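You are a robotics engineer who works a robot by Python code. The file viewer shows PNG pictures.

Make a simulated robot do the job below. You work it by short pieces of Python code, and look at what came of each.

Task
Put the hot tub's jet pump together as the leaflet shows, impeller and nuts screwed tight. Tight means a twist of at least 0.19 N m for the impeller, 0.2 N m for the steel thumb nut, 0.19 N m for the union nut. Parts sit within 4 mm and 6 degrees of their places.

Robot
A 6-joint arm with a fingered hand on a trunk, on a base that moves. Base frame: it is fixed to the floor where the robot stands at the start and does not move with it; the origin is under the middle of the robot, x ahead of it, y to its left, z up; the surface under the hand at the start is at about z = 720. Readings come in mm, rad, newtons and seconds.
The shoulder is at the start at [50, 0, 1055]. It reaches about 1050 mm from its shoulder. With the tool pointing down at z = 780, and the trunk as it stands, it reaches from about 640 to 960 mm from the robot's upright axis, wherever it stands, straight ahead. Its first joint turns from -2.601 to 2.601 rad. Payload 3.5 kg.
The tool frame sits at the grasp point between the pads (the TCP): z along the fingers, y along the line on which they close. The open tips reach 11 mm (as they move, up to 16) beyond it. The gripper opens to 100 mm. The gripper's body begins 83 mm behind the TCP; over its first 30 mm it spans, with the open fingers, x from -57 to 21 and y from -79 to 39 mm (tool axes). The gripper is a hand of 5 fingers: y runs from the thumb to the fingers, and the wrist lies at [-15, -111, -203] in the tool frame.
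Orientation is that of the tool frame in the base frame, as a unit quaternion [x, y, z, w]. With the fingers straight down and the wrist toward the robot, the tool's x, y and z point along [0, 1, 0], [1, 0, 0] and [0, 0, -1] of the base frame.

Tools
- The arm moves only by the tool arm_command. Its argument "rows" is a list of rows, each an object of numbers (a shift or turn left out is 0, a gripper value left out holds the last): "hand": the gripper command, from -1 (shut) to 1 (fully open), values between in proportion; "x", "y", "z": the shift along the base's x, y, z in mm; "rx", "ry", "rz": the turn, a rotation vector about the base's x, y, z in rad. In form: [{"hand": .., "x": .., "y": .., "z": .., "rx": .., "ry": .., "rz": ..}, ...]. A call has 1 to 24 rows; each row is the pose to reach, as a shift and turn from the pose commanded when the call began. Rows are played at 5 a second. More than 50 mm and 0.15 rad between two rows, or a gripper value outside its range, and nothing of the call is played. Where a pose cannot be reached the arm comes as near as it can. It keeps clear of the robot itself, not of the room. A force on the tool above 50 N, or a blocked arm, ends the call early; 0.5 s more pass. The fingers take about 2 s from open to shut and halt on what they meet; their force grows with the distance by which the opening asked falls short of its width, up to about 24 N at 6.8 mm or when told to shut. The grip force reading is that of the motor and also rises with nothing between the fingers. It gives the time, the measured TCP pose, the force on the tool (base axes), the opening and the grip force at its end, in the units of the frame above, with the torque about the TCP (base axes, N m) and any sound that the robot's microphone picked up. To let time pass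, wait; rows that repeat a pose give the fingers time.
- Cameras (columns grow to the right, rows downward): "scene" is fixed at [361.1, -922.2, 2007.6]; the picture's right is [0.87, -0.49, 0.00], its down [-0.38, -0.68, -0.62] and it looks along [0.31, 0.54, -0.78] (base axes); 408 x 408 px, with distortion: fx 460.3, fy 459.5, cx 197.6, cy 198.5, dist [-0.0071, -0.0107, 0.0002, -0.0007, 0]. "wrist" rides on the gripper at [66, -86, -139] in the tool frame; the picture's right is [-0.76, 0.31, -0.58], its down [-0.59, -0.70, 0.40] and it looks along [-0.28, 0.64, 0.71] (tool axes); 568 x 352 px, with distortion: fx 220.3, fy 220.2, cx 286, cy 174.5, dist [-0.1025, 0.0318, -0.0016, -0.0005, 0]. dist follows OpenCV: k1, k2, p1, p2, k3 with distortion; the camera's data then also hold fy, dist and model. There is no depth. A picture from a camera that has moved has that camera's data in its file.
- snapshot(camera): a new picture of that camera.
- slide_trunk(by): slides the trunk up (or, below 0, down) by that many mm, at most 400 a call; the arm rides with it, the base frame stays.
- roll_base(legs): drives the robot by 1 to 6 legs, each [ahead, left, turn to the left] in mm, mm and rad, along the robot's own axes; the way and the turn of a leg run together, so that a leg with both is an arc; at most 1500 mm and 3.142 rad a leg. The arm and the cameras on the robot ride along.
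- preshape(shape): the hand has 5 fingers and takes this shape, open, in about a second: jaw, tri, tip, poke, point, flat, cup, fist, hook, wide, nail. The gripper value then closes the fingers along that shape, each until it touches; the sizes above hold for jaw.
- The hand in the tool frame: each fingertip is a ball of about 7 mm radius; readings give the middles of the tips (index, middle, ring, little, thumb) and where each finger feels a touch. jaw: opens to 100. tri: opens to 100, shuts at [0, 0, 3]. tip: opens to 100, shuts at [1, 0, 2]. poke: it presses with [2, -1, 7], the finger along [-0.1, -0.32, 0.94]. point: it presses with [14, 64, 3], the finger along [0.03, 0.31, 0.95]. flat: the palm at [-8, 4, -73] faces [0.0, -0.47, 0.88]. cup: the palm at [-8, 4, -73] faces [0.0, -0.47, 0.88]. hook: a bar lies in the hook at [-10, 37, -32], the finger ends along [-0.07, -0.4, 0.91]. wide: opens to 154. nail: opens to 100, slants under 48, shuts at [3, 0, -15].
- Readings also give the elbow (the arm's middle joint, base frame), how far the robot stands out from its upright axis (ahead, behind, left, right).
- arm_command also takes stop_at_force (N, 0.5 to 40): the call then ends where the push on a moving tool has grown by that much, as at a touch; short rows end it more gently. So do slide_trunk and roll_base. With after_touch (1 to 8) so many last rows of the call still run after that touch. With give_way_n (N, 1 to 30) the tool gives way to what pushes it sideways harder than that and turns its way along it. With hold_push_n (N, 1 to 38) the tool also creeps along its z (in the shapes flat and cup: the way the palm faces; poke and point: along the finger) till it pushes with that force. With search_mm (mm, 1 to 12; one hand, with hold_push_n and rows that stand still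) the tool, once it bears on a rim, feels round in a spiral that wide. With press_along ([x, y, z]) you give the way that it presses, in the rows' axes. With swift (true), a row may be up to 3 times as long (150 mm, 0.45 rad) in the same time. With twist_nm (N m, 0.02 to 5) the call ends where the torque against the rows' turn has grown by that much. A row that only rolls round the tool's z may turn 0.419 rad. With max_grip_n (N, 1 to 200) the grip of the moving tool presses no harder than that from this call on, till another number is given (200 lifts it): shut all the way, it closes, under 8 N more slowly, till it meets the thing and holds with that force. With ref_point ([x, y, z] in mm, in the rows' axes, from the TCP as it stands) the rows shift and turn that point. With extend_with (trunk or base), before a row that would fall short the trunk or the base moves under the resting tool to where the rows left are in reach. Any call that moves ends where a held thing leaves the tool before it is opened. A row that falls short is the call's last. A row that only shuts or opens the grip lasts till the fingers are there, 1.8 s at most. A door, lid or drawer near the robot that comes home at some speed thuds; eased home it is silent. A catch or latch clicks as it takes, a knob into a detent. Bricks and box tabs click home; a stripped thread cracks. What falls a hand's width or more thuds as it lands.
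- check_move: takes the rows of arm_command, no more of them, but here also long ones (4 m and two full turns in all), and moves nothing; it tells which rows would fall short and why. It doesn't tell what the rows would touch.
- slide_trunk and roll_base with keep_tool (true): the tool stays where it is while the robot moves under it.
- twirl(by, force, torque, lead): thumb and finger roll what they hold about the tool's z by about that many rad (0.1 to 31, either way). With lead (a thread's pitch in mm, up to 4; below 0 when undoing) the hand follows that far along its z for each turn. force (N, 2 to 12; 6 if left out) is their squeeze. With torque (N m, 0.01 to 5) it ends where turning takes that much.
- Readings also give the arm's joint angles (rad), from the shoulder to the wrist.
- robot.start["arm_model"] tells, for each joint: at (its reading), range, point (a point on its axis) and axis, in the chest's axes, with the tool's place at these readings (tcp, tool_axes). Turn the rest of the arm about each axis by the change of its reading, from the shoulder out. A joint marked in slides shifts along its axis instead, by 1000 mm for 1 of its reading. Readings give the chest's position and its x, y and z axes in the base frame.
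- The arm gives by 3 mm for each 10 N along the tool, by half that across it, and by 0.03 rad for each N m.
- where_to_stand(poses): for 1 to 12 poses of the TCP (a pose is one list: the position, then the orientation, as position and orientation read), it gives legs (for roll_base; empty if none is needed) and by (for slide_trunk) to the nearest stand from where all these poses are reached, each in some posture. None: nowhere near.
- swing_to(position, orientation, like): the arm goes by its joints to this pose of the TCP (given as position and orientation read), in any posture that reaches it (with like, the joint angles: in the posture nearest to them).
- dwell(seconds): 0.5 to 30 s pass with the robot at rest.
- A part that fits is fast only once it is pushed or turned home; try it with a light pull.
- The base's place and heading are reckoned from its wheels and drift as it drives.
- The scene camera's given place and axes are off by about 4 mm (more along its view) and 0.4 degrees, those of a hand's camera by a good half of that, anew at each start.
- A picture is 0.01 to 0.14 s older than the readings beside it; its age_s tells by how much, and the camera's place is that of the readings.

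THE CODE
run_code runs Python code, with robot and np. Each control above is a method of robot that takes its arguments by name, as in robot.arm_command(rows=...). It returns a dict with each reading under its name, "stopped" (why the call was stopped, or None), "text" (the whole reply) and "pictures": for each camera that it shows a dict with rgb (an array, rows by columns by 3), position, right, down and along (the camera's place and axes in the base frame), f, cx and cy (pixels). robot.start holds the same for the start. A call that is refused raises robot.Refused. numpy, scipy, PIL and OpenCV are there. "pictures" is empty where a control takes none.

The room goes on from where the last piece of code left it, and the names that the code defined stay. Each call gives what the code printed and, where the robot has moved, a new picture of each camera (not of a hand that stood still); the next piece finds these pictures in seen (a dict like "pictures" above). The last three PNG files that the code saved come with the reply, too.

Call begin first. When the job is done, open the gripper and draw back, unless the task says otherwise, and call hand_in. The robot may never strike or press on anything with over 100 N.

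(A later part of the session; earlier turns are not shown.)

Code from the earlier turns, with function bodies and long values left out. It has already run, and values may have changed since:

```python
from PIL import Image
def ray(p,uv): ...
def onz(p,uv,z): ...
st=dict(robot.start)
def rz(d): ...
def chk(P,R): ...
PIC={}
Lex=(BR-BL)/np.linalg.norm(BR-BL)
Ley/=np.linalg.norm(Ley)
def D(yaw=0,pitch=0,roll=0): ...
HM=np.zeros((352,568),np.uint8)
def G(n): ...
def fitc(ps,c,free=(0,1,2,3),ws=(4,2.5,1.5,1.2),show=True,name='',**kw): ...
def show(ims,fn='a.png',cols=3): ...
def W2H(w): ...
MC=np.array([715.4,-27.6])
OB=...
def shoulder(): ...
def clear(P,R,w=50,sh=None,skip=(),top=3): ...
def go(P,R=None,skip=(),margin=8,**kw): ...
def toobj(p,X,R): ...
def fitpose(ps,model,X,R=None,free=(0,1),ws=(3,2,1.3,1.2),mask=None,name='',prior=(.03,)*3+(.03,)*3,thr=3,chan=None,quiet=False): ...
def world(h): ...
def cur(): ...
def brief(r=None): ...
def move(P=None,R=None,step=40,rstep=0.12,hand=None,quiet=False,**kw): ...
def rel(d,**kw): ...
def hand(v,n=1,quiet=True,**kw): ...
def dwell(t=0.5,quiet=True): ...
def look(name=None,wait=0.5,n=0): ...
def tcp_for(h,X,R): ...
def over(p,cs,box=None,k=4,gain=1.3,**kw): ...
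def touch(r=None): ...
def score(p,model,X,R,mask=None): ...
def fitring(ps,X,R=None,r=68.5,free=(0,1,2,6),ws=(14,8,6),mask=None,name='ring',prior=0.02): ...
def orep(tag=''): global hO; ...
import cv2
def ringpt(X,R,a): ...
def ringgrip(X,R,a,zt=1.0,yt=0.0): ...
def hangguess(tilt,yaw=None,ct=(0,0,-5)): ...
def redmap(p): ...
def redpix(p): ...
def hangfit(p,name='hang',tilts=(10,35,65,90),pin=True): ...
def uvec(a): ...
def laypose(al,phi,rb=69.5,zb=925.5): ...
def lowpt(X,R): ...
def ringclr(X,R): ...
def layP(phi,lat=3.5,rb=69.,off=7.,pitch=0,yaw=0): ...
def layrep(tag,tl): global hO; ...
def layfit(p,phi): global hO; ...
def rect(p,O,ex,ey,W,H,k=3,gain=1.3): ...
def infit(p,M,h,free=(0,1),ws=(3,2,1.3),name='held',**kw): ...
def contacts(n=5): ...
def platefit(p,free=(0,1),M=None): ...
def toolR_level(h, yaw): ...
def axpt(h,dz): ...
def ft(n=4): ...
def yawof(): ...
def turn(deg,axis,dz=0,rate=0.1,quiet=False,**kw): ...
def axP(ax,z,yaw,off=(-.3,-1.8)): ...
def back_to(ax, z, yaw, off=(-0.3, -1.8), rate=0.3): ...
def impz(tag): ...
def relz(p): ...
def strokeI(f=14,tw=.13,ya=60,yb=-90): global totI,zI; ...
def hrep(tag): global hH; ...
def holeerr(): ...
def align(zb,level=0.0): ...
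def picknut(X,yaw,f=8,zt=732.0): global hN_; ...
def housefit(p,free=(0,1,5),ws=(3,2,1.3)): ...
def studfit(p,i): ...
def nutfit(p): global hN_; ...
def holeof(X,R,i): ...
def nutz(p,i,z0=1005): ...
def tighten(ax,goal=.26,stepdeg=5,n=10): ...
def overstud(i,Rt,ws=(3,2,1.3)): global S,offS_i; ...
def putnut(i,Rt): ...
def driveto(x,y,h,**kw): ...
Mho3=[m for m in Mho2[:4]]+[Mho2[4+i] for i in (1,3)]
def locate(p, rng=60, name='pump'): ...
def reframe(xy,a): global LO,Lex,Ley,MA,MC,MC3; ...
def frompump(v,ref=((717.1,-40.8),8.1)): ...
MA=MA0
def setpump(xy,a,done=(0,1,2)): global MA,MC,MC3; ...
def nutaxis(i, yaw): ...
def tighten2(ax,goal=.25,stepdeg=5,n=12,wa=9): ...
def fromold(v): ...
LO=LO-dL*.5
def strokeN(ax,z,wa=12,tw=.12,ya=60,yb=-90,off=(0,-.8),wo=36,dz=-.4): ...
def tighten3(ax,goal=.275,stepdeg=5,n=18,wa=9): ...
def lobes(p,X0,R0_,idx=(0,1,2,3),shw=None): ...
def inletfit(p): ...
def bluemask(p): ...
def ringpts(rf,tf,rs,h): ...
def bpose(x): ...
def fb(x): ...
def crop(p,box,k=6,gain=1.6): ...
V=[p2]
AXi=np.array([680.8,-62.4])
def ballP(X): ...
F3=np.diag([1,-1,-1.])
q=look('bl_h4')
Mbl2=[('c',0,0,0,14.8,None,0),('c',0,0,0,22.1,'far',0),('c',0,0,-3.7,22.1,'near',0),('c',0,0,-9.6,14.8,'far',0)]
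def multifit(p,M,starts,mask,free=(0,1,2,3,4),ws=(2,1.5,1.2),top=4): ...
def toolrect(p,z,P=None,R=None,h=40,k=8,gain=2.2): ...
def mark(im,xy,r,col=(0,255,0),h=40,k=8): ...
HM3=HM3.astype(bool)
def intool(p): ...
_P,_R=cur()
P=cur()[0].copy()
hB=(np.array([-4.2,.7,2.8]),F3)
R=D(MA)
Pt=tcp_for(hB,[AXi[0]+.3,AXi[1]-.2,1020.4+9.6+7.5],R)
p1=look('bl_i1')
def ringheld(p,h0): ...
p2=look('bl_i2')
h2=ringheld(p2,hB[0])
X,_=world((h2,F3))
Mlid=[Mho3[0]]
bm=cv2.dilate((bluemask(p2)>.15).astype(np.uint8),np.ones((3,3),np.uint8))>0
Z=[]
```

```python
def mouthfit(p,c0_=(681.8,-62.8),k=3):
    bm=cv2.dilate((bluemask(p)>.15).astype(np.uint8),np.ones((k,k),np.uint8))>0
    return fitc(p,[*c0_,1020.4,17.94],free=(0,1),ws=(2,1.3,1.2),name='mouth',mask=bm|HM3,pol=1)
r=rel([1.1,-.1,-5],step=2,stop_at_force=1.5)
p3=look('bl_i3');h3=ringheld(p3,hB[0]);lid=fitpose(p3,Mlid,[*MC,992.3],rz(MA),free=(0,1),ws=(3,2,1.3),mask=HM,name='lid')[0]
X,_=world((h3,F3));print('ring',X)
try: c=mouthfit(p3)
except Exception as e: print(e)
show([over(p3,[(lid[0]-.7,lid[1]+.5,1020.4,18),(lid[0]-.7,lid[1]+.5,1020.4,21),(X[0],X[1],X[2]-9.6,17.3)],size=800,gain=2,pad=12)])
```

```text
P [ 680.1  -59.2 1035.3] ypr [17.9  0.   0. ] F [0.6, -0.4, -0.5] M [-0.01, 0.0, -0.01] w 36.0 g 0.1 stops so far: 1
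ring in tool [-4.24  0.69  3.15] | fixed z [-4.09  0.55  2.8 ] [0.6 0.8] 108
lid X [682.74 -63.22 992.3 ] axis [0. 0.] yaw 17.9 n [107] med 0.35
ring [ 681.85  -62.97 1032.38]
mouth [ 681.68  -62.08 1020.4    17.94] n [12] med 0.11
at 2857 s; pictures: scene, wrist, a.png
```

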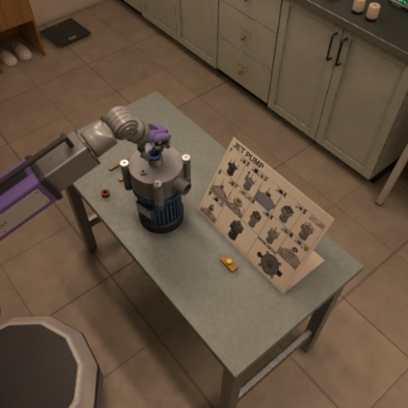

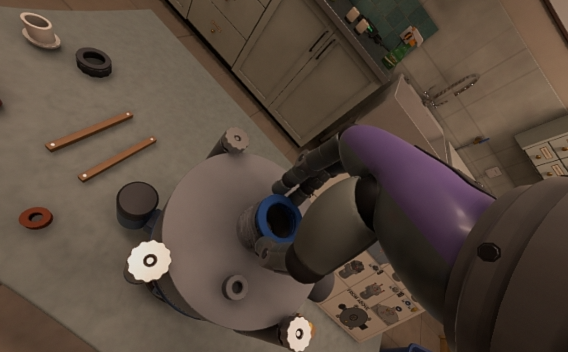

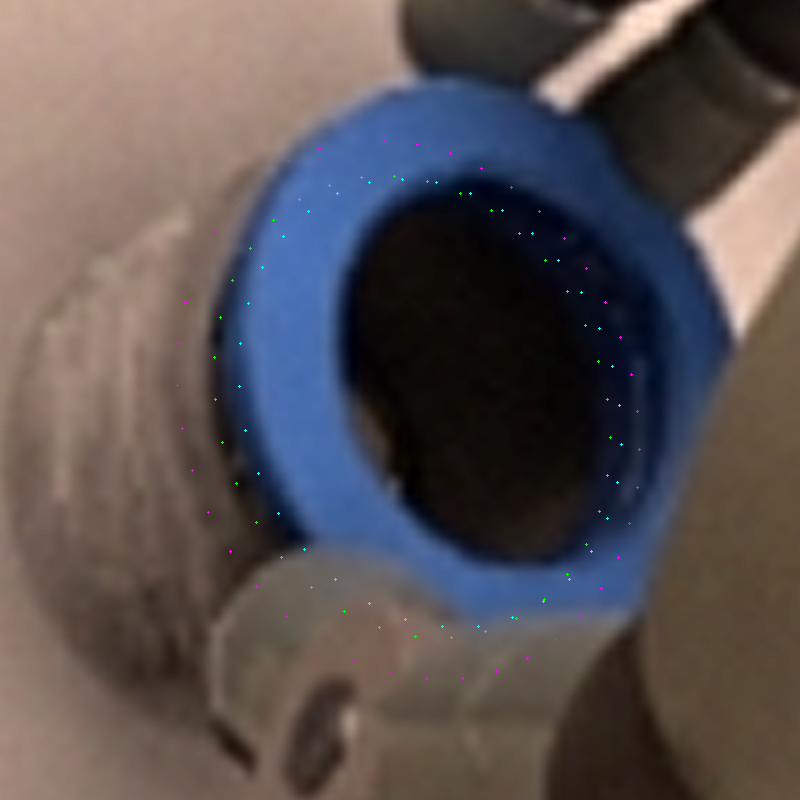

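```python
ims=[]
for k,d in enumerate(([0,.3,-2],[0,0,-1.5],[0,0,-1.5],[0,0,-1.5])):
    rel(d,step=1,quiet=True);a=ft(1);p3=look(f'bl_j{k}',wait=0);print(cur()[0],touch());h3=ringheld(p3,hB[0]);ims.append(crop(p3,(235,180,315,260),5,2))
    if a[2]>1.0 or np.linalg.norm(h3-hB[0])>1.0: break
show(ims,cols=4)
```

```text
F [ 0.2  -0.25 -0.27] M [ 0.   -0.03  0.01]
[ 679.9   -58.65 1033.53] 
ring in tool [-4.29  0.71  3.13] | fixed z [-4.15  0.5   2.8 ] [ 0.5 -0.4] 121
F [-0.1   0.08  0.  ] M [0.   0.02 0.01]
[ 679.92  -58.44 1032.15] 
ring in tool [-4.31  0.76  3.18] | fixed z [-4.14  0.54  2.8 ] [0.3 0. ] 114
F [-0.23  0.06  0.13] M [-0.01  0.    0.02]
[ 679.76  -58.29 1030.43] 
ring in tool [-6.07  0.36  7.83] | fixed z [-4.62  0.49  2.8 ] [ 3.6 -1. ] 51
F [ 0.13 -0.06  0.2 ] M [-0.01  0.    0.02]
[ 679.93  -58.16 1028.98] 
ring in tool [-5.62  0.49  6.76] | fixed z [-4.19 -1.75  2.8 ] [-1.7  0.2] 90
at 2862 s; pictures: scene, wrist, a.png
```

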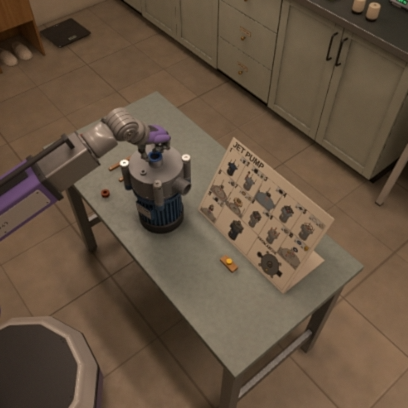

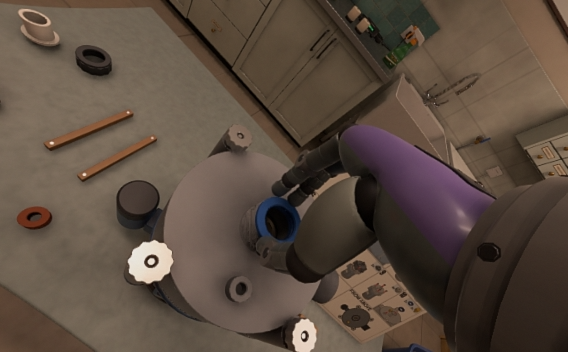

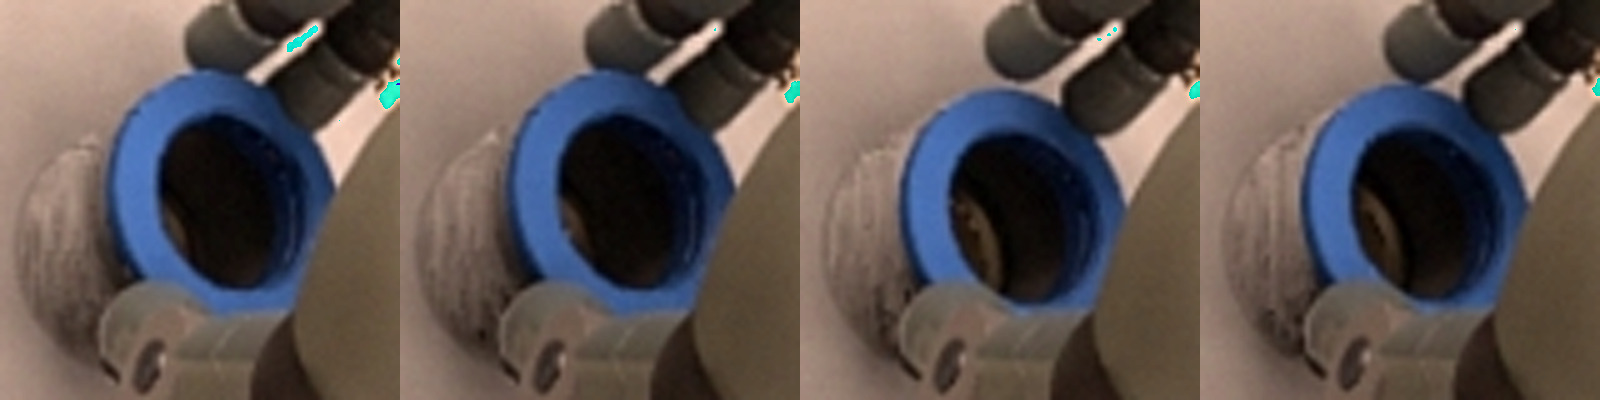

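```python
hand(W2H(58),4,max_grip_n=200);rel([0,0,25],step=8,quiet=True)
V2=[]
for dx,dy,z,yw,pt in ((0,-25,1055,MA,0),(-10,-25,1062,MA+45,0),(5,-30,1060,MA-25,0)):
    go([MC[0]+dx,MC[1]+dy,z],D(yw,pt),skip=('motor',),quiet=True);V2.append(look(f'seat_{len(V2)}'))
Xs,Rs=fitpose(V2,Mbl2[:3],[*AXi,1023.5],np.eye(3),free=(0,1,2,3,4),ws=(3,2,1.3,1.2),mask=HM3,name='ring',prior=(.003,)*6)
for v in V2: fitpose(v,Mlid,[*MC,992.3],rz(MA),free=(0,1),ws=(3,2,1.3),mask=HM,name='lid')
s=robot.snapshot(camera='scene')['pictures']['scene']
show([over(v,[(*Xs,22.1),(*Xs,14.8),(*AXi,1020.4,21)],size=500,pad=14,gain=1.6) for v in V2]+[crop(s,(130,135,180,185),10,1.4)],cols=2)
```

```text
ring X [ 682.01  -62.4  1024.23] axis [4.2 2.6] yaw -0.09 n [148, 132, 175] med 0.26
lid X [681.54 -62.98 992.3 ] axis [0. 0.] yaw 17.9 n [121] med 0.14
lid X [681.37 -62.4  992.3 ] axis [0. 0.] yaw 17.9 n [103] med 0.1
lid X [682.67 -62.3  992.3 ] axis [0. 0.] yaw 17.9 n [140] med 0.25
at 2871 s; pictures: scene, wrist, a.png
```

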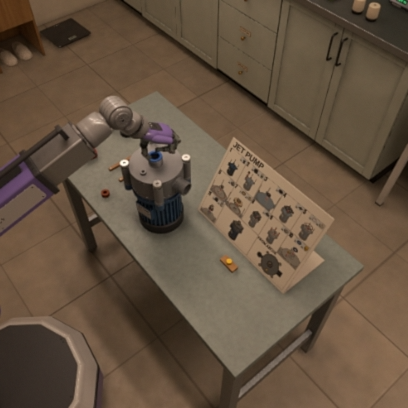

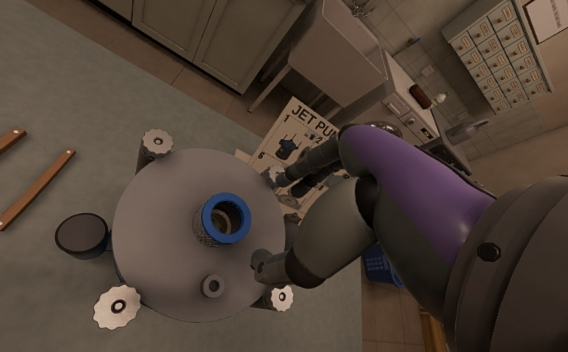

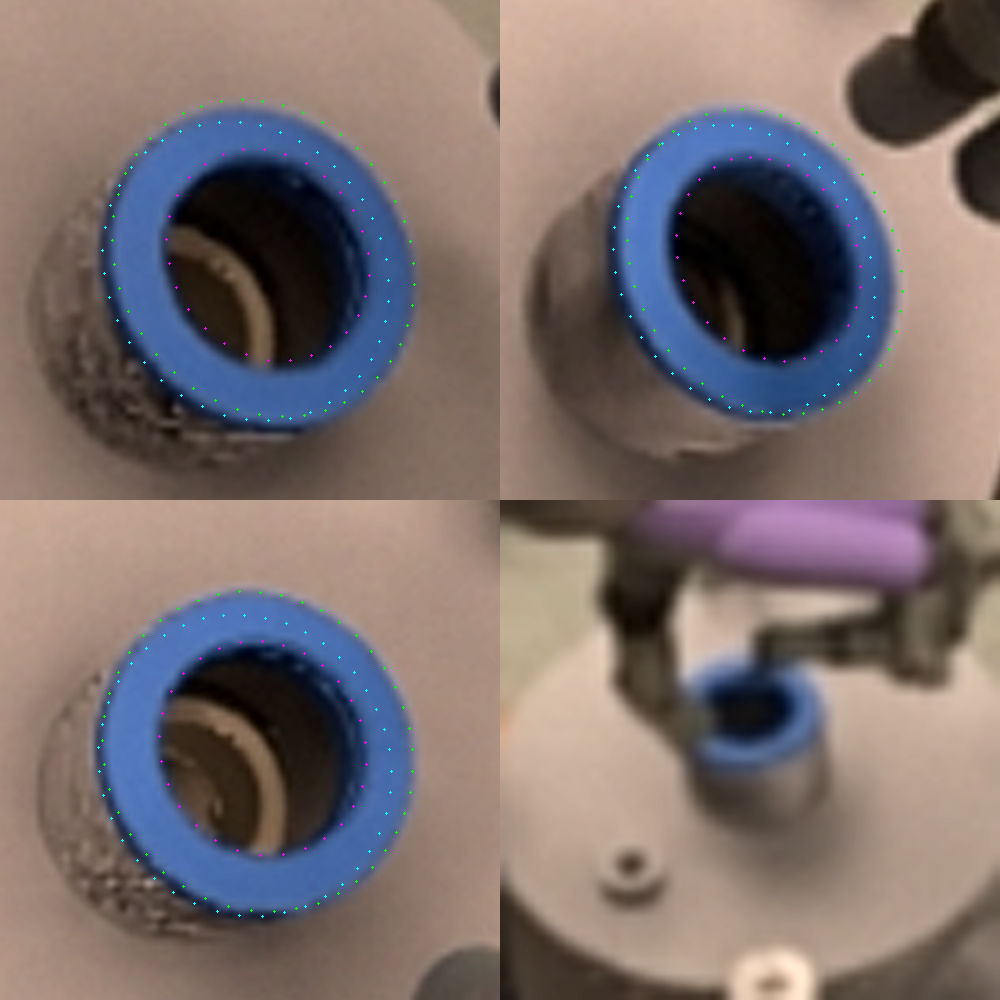

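```python
V3=[]
go([MC[0]+10,MC[1]-35,1075],D(MA),skip=('motor',),quiet=True)
for dx,dy,z,yw,pt,ro in ((15,-45,1052,MA,-30,0),(25,-25,1052,MA+35,-30,0)):
    P=[MC[0]+dx,MC[1]+dy,z];R=D(yw,pt,ro);print(clear(P,R,58,skip=()),chk(P,R)['text'][:100])
    go(P,R,skip=(),quiet=True,margin=5);V3.append(look(f'seatl_{len(V3)}'))
Xs,Rs=fitpose(V2+V3,Mbl2[:3],[681.5,-62.5,1023.5],np.eye(3),free=(0,1,2,3,4),ws=(3,2,1.3,1.2),mask=HM3,name='ring',prior=(.003,)*6)
show([over(v,[(*Xs,22.1),(*Xs,14.8)],size=700,pad=14,gain=1.8) for v in V3],cols=2)
```

```text
([(28, 'stud2', 'hand'), (38, 'shaft', 'hand'), (40, 'motor', 'hand')], 'L', 508, 'wr', 42) every row is in reach
fingertips at the last pose, as now bent (base frame): [[724.0, -89.0, 1066.0]
([(34, 'shaft', 'hand'), (36, 'stud2', 'hand'), (40, 'motor', 'hand')], 'L', 605, 'wr', 73) every row is in reach
fingertips at the last pose, as now bent (base frame): [[718.0, -57.0, 1066.0]
ring X [ 680.82  -62.87 1024.38] axis [0.4 0.2] yaw -0.0 n [167, 139, 127, 208, 199] med 0.25
at 2877 s; pictures: scene, wrist, a.png
```

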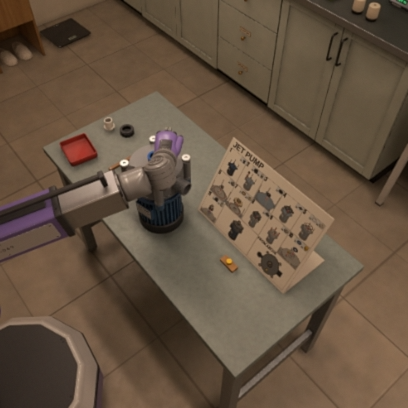

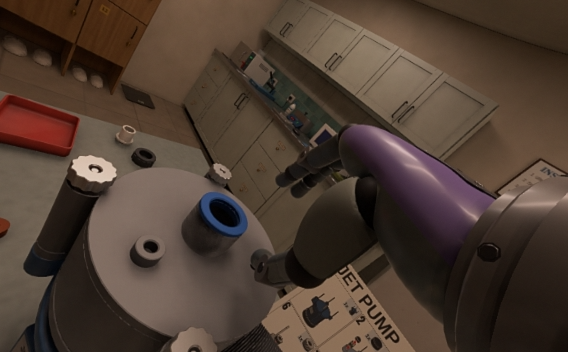

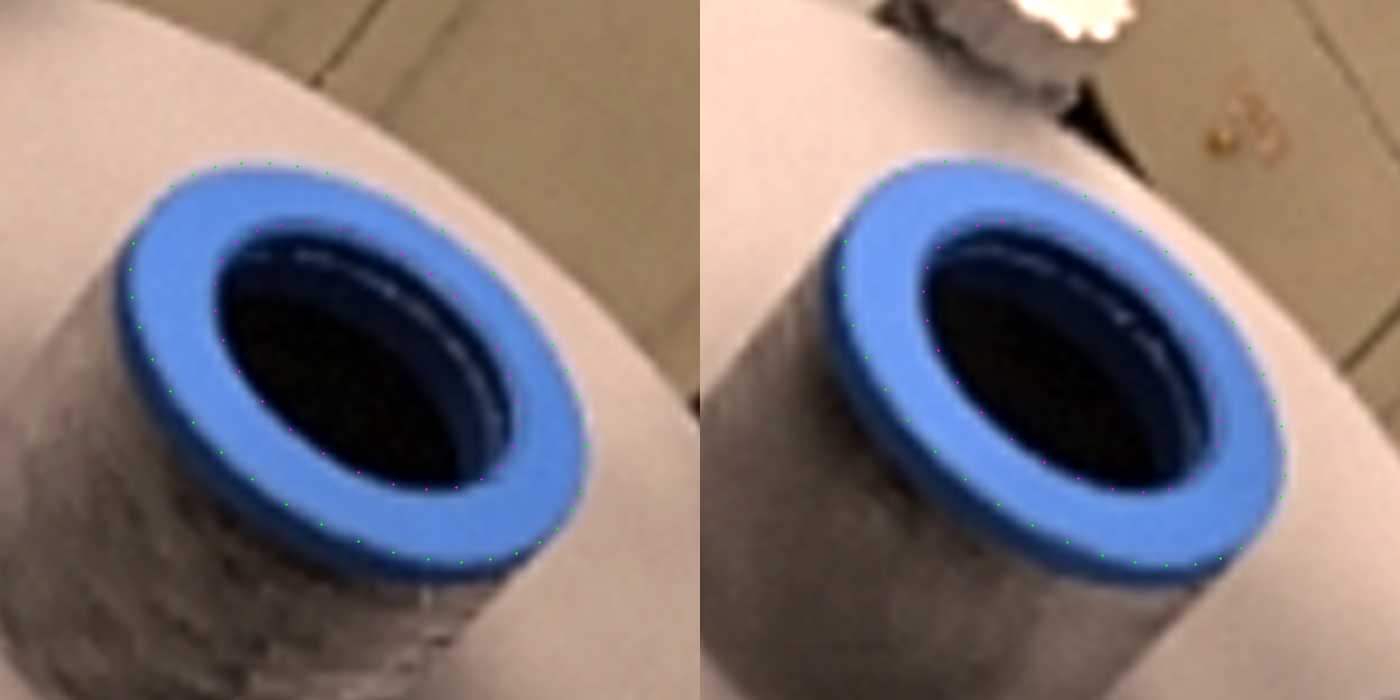

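```python
OB['shaft']=(*MC,900,1025,22.5)
go([690,-110,1100],D(MA),quiet=True)
go([690,-290,1100],D(0),quiet=True)
print(clear([720,-340,900],D(0),58),chk([720,-340,900],D(0))['text'][:200])
go([720,-340,900],D(0))
p=look('pl_1')
show([crop(p,(130,60,430,352),4,1.3)])
print(shoulder(),LO,Lex,Ley)
```

```text
([(99, 'stud2', 'hand'), (105, 'lug2', 'hand'), (111, 'outlet', 'hand')], 'L', 639, 'wr', 58) every row is in reach
fingertips at the last pose, as now bent (base frame): [[754.0, -331.0, 896.0], [756.0, -349.0, 896.0], [704.0, -364.0, 941.0], [704.0, -372.0, 948.0], [682.0, -341.0, 897.0]]
P [ 719.7 -340.6  900.5] ypr [ 0.1  0.  -0. ] F [-0.2, 0.1, -0.5] M [0.02, -0.03, 0.01] w 58.6 g 0.0 stops so far: 1
[  18.79 -111.79 1077.66] [ 943.03 -103.82  984.57] [ 0.12 -0.99  0.  ] [-0.47 -0.06 -0.88]
at 2882 s; pictures: scene, wrist, a.png
```

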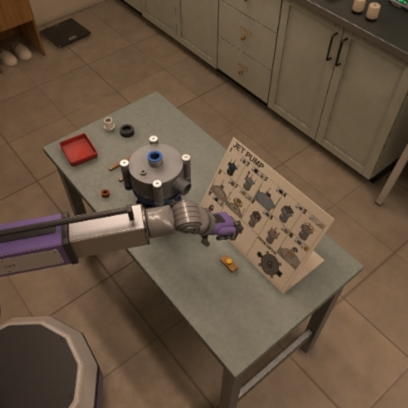

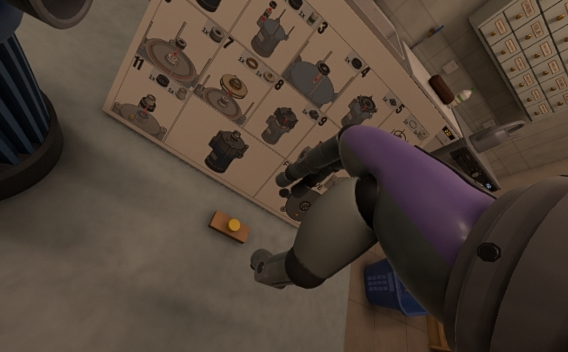

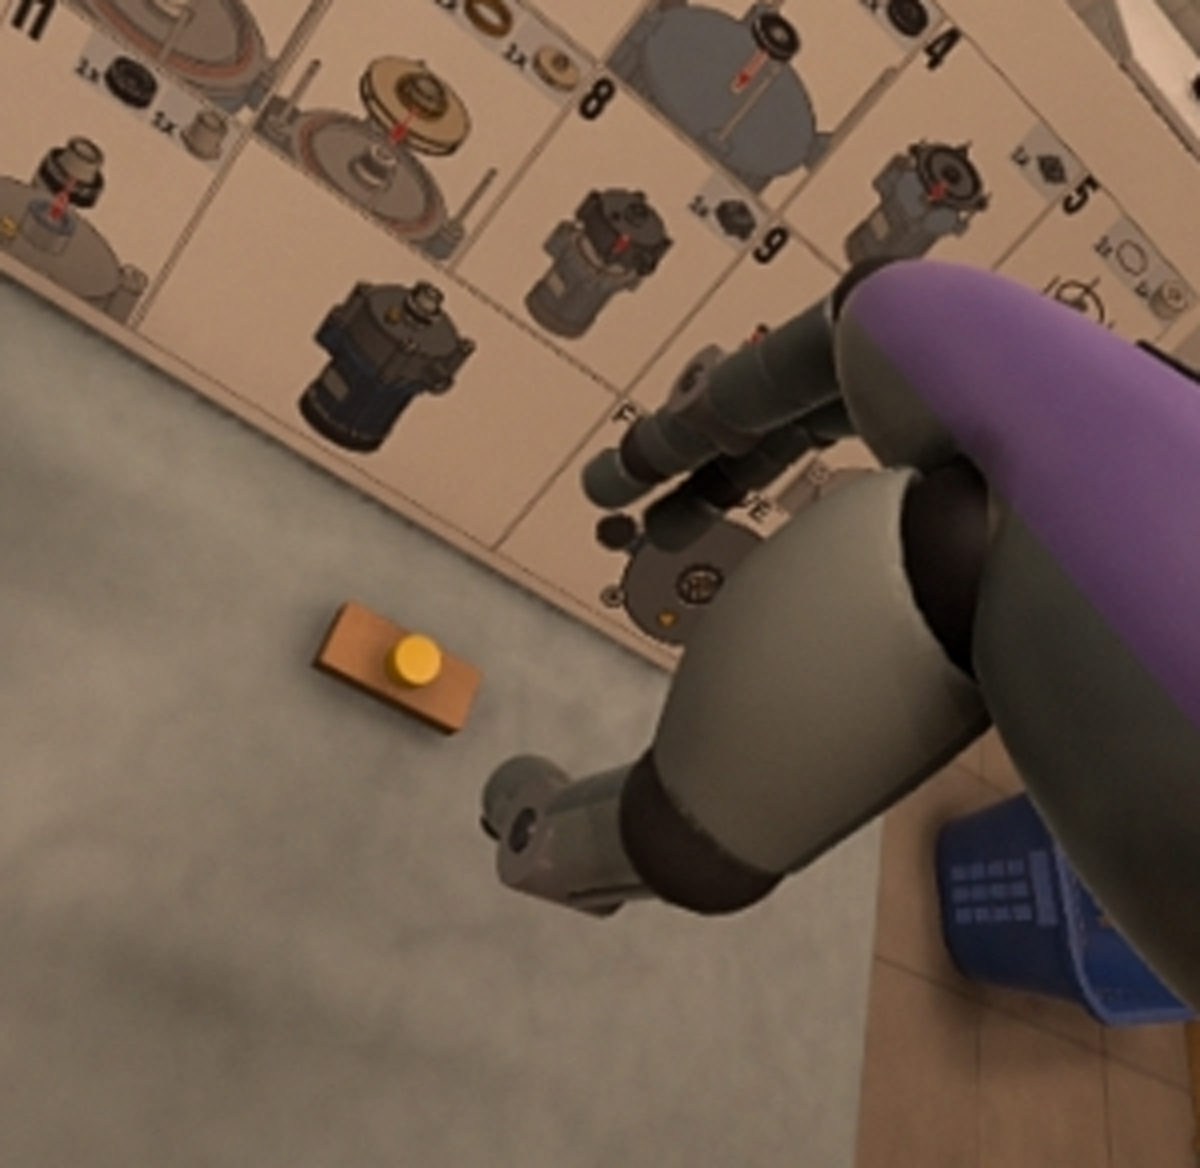

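```python
def tryview(P,R,name):
    c=clear(P,R,58);t=chk(P,R)['text'][:120].split('\n')[0];print(c,t)
    go(P,R,quiet=True);return look(name)
W1=tryview([745,-365,790],D(0),'pl_2')
W2=tryview([745,-385,775],D(0,-30),'pl_3')
W3=tryview([735,-470,850],D(25,-15),'pl_4')
show([np.clip(w['rgb']*1.4,0,255).astype(np.uint8) for w in (W1,W2,W3)],cols=2)
```

```text
([(70, 'leaflet', 'hand'), (73, 'table', 'hand'), (106, 'outlet', 'hand')], 'L', 676, 'wr', 50) every row is in reach
([(36, 'table', 'hand'), (83, 'leaflet', 'hand'), (147, 'lug2', 'hand')], 'L', 629, 'wr', 28) every row is in reach
([(123, 'table', 'hand'), (126, 'leaflet', 'hand'), (264, 'outlet', 'hand')], 'L', 728, 'wr', 65) every row is in reach
at 2889 s; pictures: scene, wrist, a.png
```

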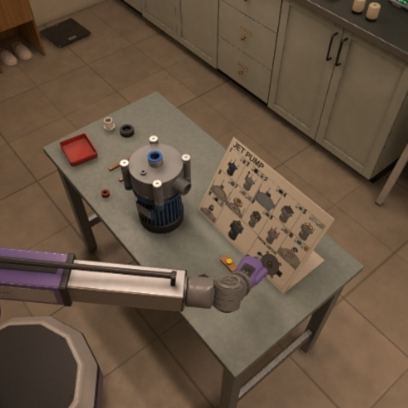

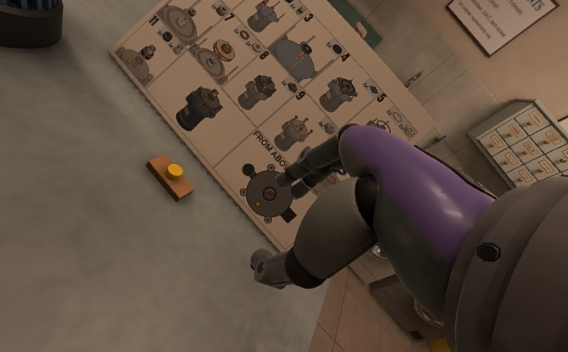

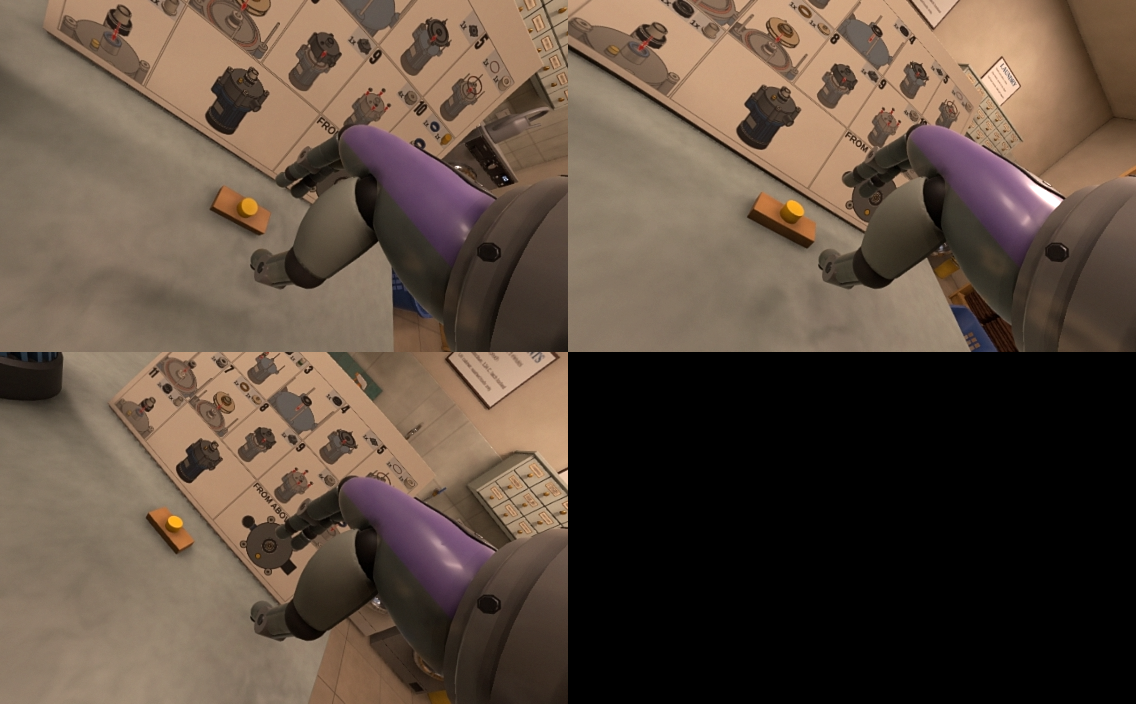

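```python
Ws=[G('pl_1'),W1,W2,W3]
def tri_(ps,uvs):
    A=np.zeros((3,3));b=np.zeros(3)
    for p,uv in zip(ps,uvs):
        v=ray(p,np.array(uv,float))[0];v/=np.linalg.norm(v);M_=np.eye(3)-np.outer(v,v);A+=M_;b+=M_@p['position']
    return np.linalg.solve(A,b)
X0=tri_(Ws,[(234,224.5),(248.5,206),(225.5,208.5),(175,170.5)]);print(X0)
cp=fitc(Ws,[*X0,8.6],ws=(2,1.3,1.2),name='plug top')
W4=tryview([790,-520,850],D(20,-25),'pl_5')
show([over(w,[cp,(cp[0],cp[1],cp[2]-10,cp[3])],size=400,pad=22,gain=1.5) for w in Ws],cols=4)
Image.fromarray(crop(W4,(170,20,420,230),5,1.6)).save('b.png')
```

```text
[ 762.43 -352.03  741.64]
plug top [ 761.17 -351.79  744.16    8.74] n [24, 14, 33, 27] med 0.09
([(90, 'leaflet', 'hand'), (115, 'table', 'hand'), (278, 'stud2', 'arm')], 'L', 777, 'wr', 60) every row is in reach
at 2890 s; pictures: scene, wrist, a.png, b.png
```

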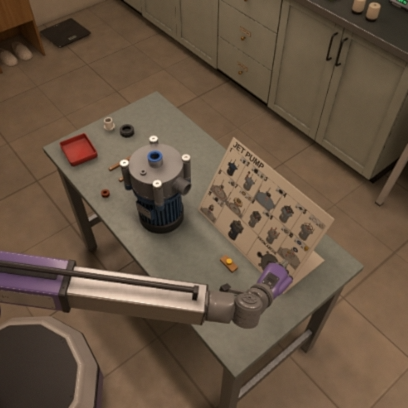

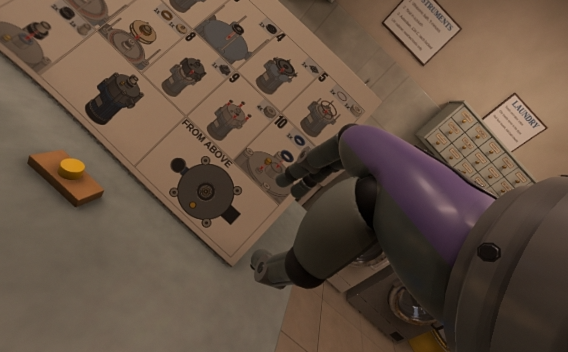

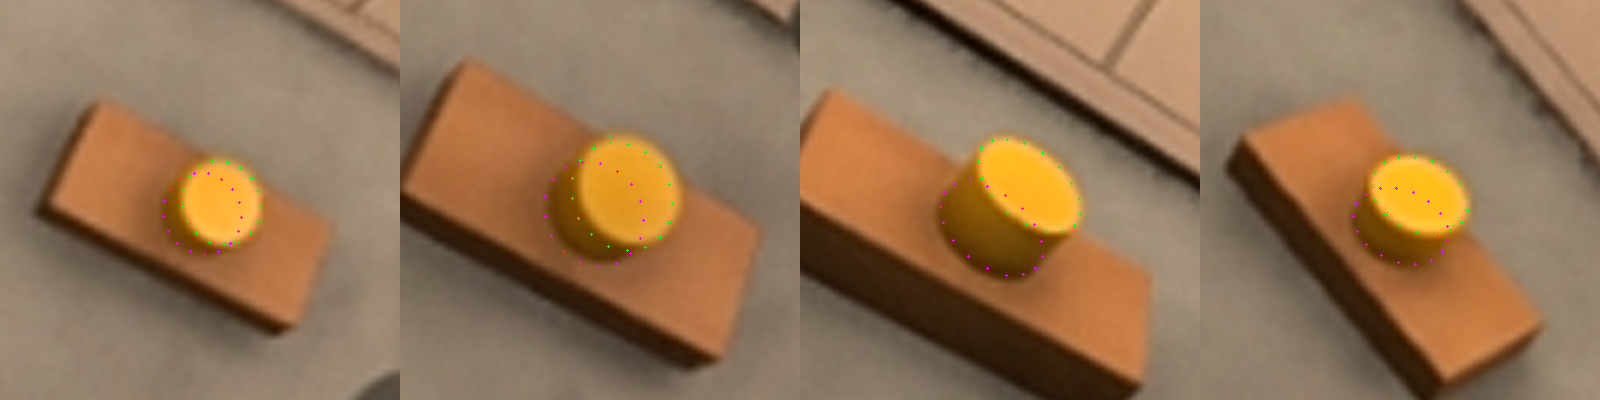

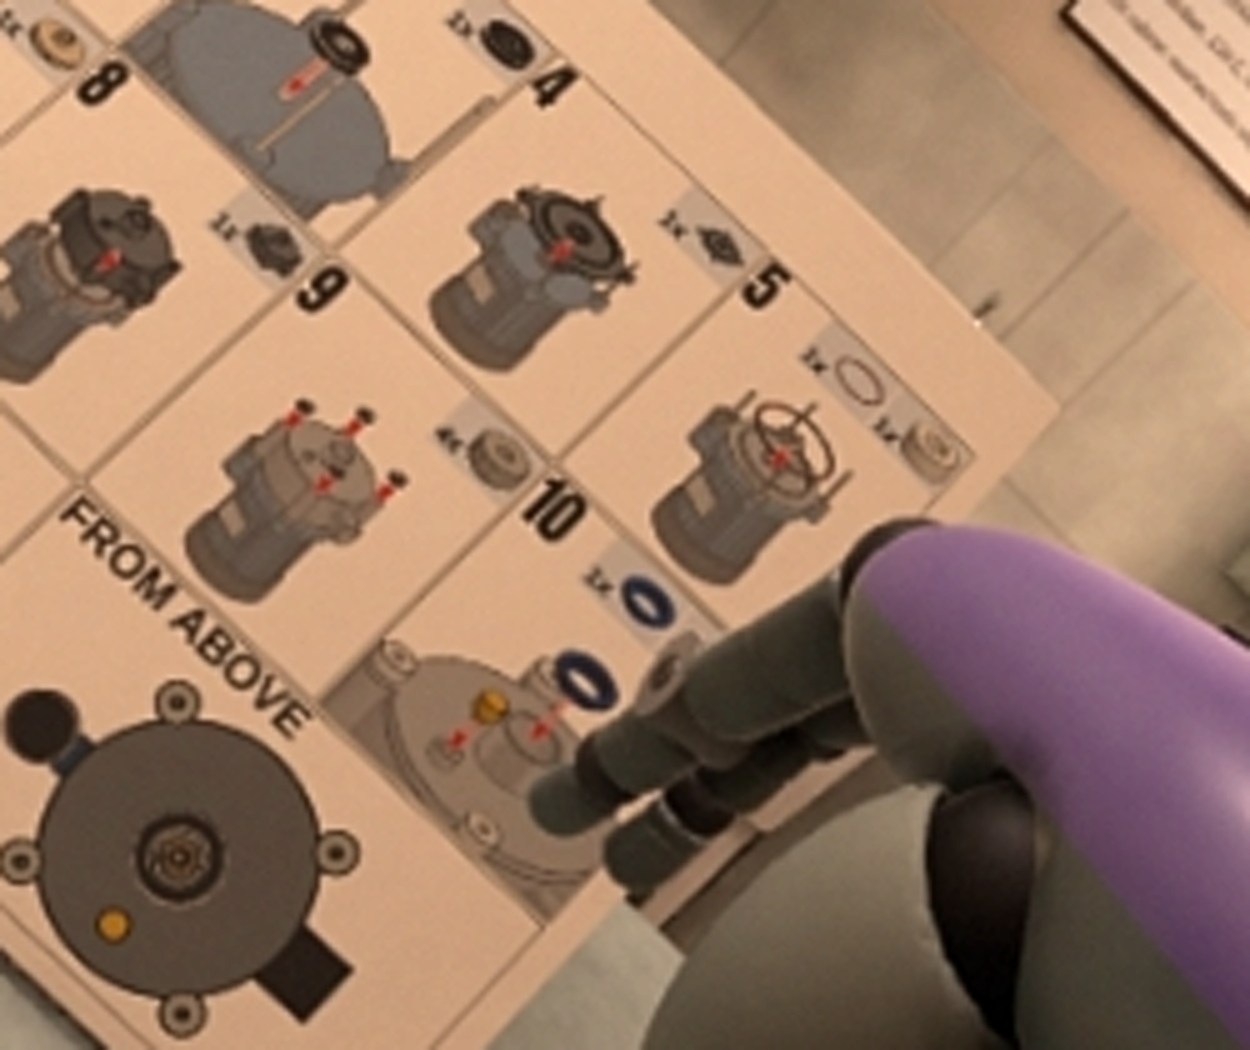

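```python
a_=onz(W1,np.array([[220.5,185.5],[270.5,212],[211,207.5],[263.5,234]]),734);print(a_,np.degrees(np.arctan2(*(a_[3]-a_[2])[[1,0]])))
go([740,-440,850],D(5),quiet=True)
ywp=float(np.degrees(np.arctan2(*(a_[3]-a_[2])[[1,0]]))+90)
P,R=axP(cp,800,ywp,off=(0,-1.5));go(P,R,quiet=True);hand(W2H(36),3)
P[2]=765;go(P,R,step=15)
p=look('pl_6');Mpl=[('c',0,0,0,8.7,None,0),('c',0,0,-10,8.7,'near',0)]
Xp,_=fitpose(p,Mpl,cp[:3],free=(0,1),ws=(3,2,1.3),mask=HM3,name='plug')
cp2=fitc(Ws+[W4,p],cp,ws=(2,1.3,1.2),name='plug top',mask=HM3)
show([over(p,[(*Xp,8.7),(Xp[0],Xp[1],Xp[2]-10,8.7)],size=600,pad=30,gain=1.5)])
```

```text
[[ 768.86 -319.34  734.  ]
 [ 777.   -379.63  734.  ]
 [ 744.11 -323.19  734.  ]
 [ 750.85 -382.16  734.  ]] -83.48212370870093
P [ 762.7 -351.9  764.9] ypr [ 6.6 -0.   0. ] F [-0.2, -0.1, -0.2] M [0.0, 0.01, 0.01] w 33.8 g 0.0 stops so far: 1
plug X [ 760.76 -352.18  744.16] axis [0. 0.] yaw 0.0 n [59] med 0.1
plug top [ 760.82 -351.94  744.41    8.68] n [24, 12, 33, 27, 11, 37] med 0.15
at 2896 s; pictures: scene, wrist, a.png
```

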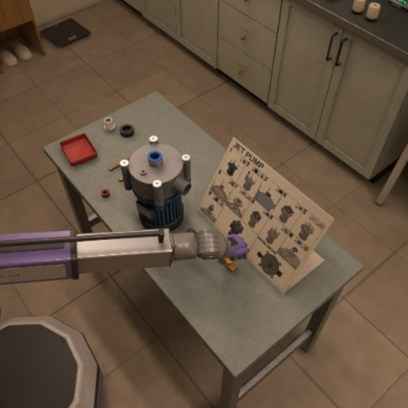

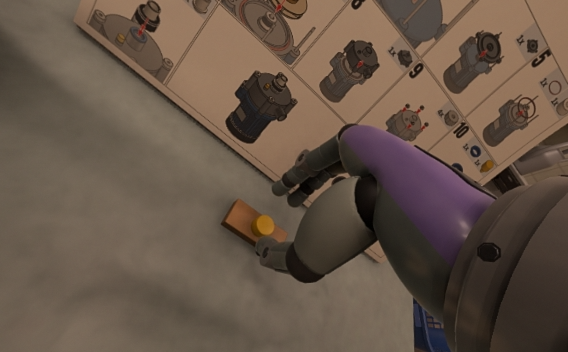

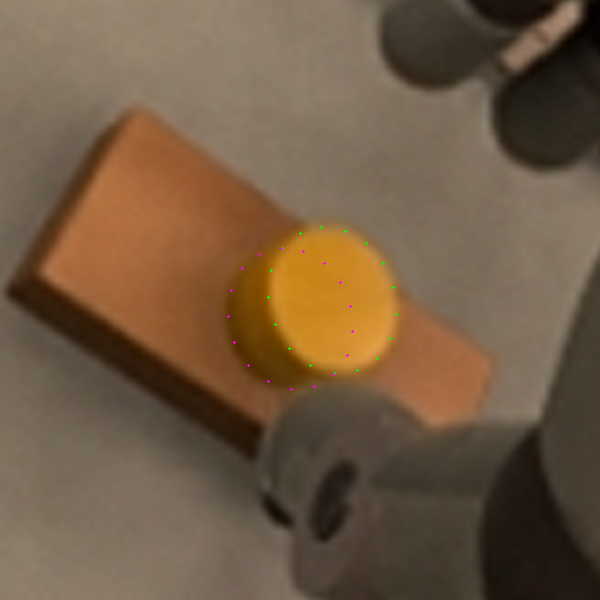

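```python
Xp=np.array([760.8,-352.1,744.3])
hand(W2H(26),2)
P,R=axP(Xp,755,ywp,off=(0,.7));move(P,R,step=5,quiet=True)
P[2]=744.8;r=move(P,R,step=2,stop_at_force=2);ft(1)
r=hand(W2H(18),3,max_grip_n=7,quiet=False)
r=hand(W2H(9),5,max_grip_n=7,quiet=False);r=dwell(.5);brief(r);print(st['fingertips'])
p=look('pl_7',wait=0);show([crop(p,(235,175,325,265),7,1.7)])
```

```text
P [ 760.1 -352.   744.9] ypr [ 6.5  0.  -0. ] F [-0.4, -0.9, -0.3] M [-0.01, 0.02, 0.02] w 24.4 g 0.0 stops so far: 1
F [ 0.33  0.07 -0.02] M [0.   0.01 0.  ]
P [ 760.1 -351.9  745. ] ypr [ 6.4  0.1 -0.1] F [0.3, 0.2, 0.1] M [0.01, 0.01, 0.0] w 15.7 g 0.0 mean force: [-0.1, -0.17, 0.04] | stops so far: 1
P [ 760.1 -351.9  745. ] ypr [ 6.4  0.1 -0.1] F [-0.2, 0.0, 0.0] M [-0.01, -0.02, 0.03] w 15.6 g 5.3 mean force: [-0.17, 0.21, 0.06] | touch: [[4.8, 8.9, 2.9], [-6.5, 9.7, 3.0], -, -, [1.1, -6.8, 1.3]] | stops so far: 1
P [ 760.1 -351.9  745. ] ypr [ 6.4  0.1 -0.1] F [0.3, 0.7, 0.1] M [-0.01, 0.04, 0.01] w 15.6 g 4.7 mean force: [-0.04, 0.02, 0.35] | touch: [[4.4, 8.9, 2.8], [-5.3, 8.5, 2.1], -, -, [1.4, -7.1, 2.0]] | stops so far: 1
[[8.8, 13.1, 2.5], [-7.2, 12.5, 2.7], [-23.1, -19.4, -53.1], [-32.5, -18.6, -59.7], [0.7, -13.0, 2.6]]
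at 2904 s; pictures: scene, wrist, a.png
```

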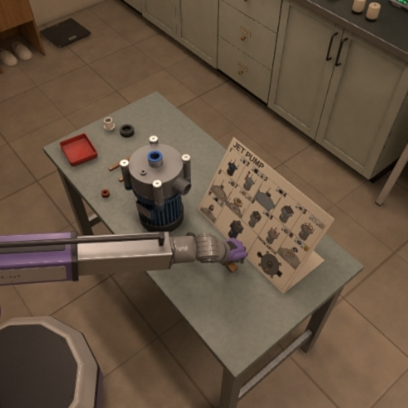

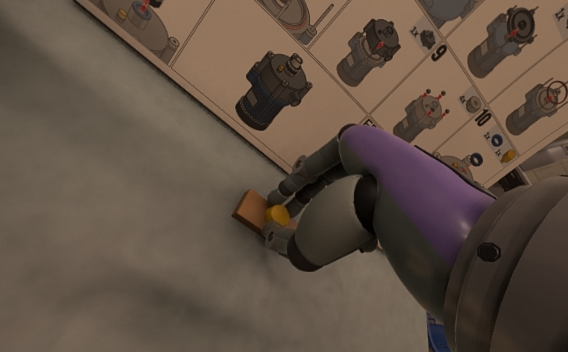

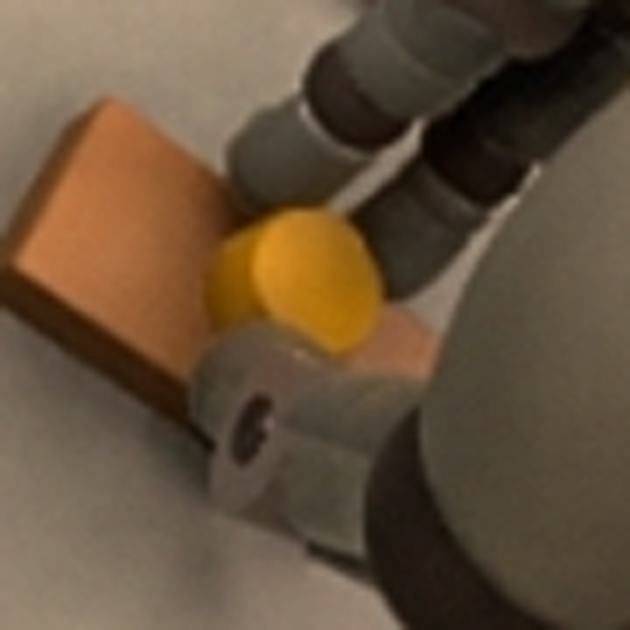

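```python
hand(W2H(21),3,max_grip_n=7)
r=rel([0,0,-1.8],step=.6,stop_at_force=1.5);ft(1)
r=hand(W2H(9),6,max_grip_n=7,quiet=False);r=dwell(.5);brief(r);print(st['fingertips'])
pa=look('pl_8',wait=0)
r=rel([0,0,6],step=2,stop_at_force=4);ft(1);pb=look('pl_9',wait=0);print(touch())
show([crop(x,(225,175,315,265),6,1.7) for x in (pa,pb)])
```

```text
P [ 760.2 -352.   743.3] ypr [ 6.4  0.1 -0.1] F [-0.5, -0.5, -0.2] M [0.02, -0.02, 0.03] w 23.3 g 0.0 stops so far: 1
F [ 0.32 -0.05  0.19] M [0.03 0.01 0.  ]
P [ 760.4 -352.2  743.4] ypr [ 6.3  0.2 -0.1] F [-0.2, 0.3, 0.3] M [-0.02, 0.03, 0.02] w 14.4 g 5.1 mean force: [0.19, -0.03, 0.22] | touch: [[5.0, 8.5, 3.5], [-6.3, 7.3, 3.5], -, -, [1.1, -7.2, 1.7]] | stops so far: 1
P [ 760.4 -352.2  743.4] ypr [ 6.3  0.2 -0.1] F [0.3, -1.3, 0.2] M [-0.02, -0.02, -0.03] w 14.4 g 5.5 mean force: [0.54, 0.01, -0.23] | touch: [[5.7, 9.2, 2.8], [-5.7, 8.5, 3.5], -, -, [1.0, -6.2, 1.7]] | stops so far: 1
[[9.3, 13.3, 3.5], [-8.5, 11.8, 3.9], [-22.3, -19.3, -53.0], [-32.1, -16.6, -61.2], [0.9, -12.8, 2.1]]
P [ 760.3 -352.2  749.5] ypr [ 6.3  0.3 -0.2] F [0.2, 0.3, 0.2] M [-0.02, -0.01, -0.02] w 12.2 g 5.6 touch: [[5.2, 9.6, 2.5], [-5.8, 7.7, 4.4], -, -, [0.1, -7.5, 3.2]] | stops so far: 1
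F [-0.16 -0.19 -0.12] M [ 0.04  0.   -0.01]
[[5.1, 8.2, 3.6], [-6.0, 8.3, 4.8], -, -, [-0.2, -8.0, 3.3]]
at 2911 s; pictures: scene, wrist, a.png
```

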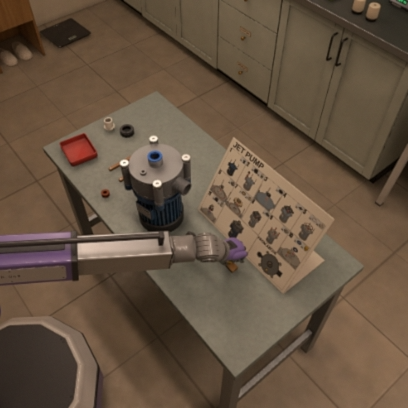

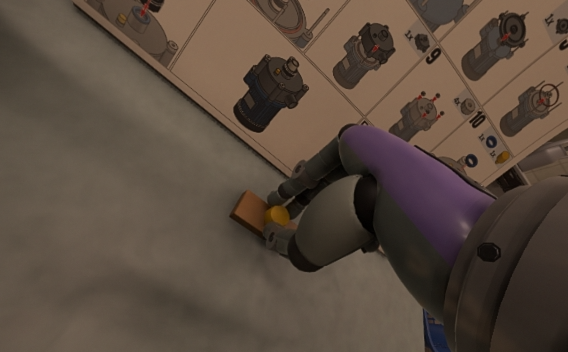

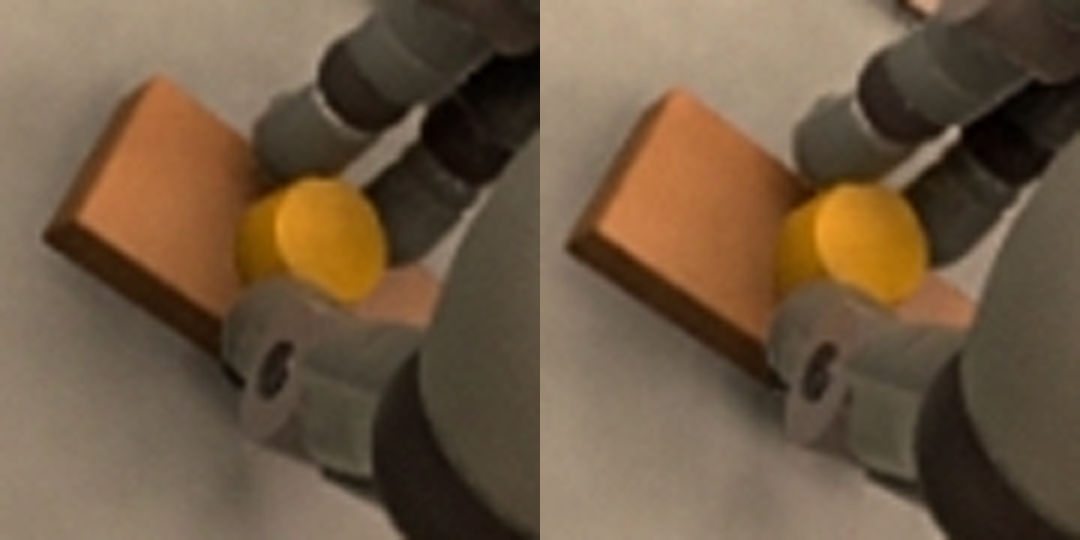

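```python
r=rel([0,0,14],step=3);pc=look('pl_10',wait=0);dwell(2);pd=look('pl_11',wait=0);print(touch())
def plugheld(p,h0,free=(0,1,2)):
    o=intool(p);X,Rr=fitpose(o,Mpl,F3@np.array(h0,float),np.eye(3),free=free,ws=(2,1.5,1.2,1.2),mask=HM4,quiet=True,prior=(.01,)*6);print('plug in tool',(F3@X).round(2),(Rr[:2,2]*57.3).round(1),score(o,Mpl,X,Rr,HM4));return F3@X,Rr
HM4=np.zeros(HM.shape,np.uint8);cv2.fillPoly(HM4,[np.array([[260,228],[266,221],[274,220],[284,226],[296,226],[300,205],[340,205],[340,270],[260,270]])],1);HM4=HM4.astype(bool)
for p_ in (pa,pb,pc,pd): plugheld(p_,[0,.5,-1],free=(0,1));plugheld(p_,[0,.5,-1],free=(0,1,3,4))
s=robot.snapshot(camera='scene')['pictures']['scene']
show([crop(x,(225,175,315,265),6,1.7) for x in (pc,pd)]+[crop(s,(205,230,259,284),10,1.3)])
```

```text
P [ 760.3 -352.2  763.6] ypr [ 6.3  0.3 -0.2] F [-0.5, 0.5, -0.4] M [-0.01, 0.01, 0.03] w 11.4 g 5.2 touch: [[5.5, 8.5, 2.8], [-5.3, 8.0, 3.6], -, -, [-0.8, -8.3, 2.9]] | stops so far: 1
[[4.6, 7.3, 2.8], [-6.2, 7.7, 4.4], -, -, [-0.1, -7.7, 2.8]]
plug in tool [ 0.79  1.29 -1.  ] [0. 0.] 43
plug in tool [ 0.79  1.35 -1.  ] [ 1.9 -1.5] 44
plug in tool [ 0.51  0.82 -1.  ] [0. 0.] 36
plug in tool [ 0.55  0.83 -1.  ] [1.4 0.4] 38
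plug in tool [ 0.47  0.63 -1.  ] [0. 0.] 37
plug in tool [ 0.52  0.66 -1.  ] [ 1.1 -0.4] 35
plug in tool [ 0.6  0.5 -1. ] [0. 0.] 35
plug in tool [ 0.64  0.55 -1.  ] [ 0.7 -0.8] 35
at 2914 s; pictures: scene, wrist, a.png
```

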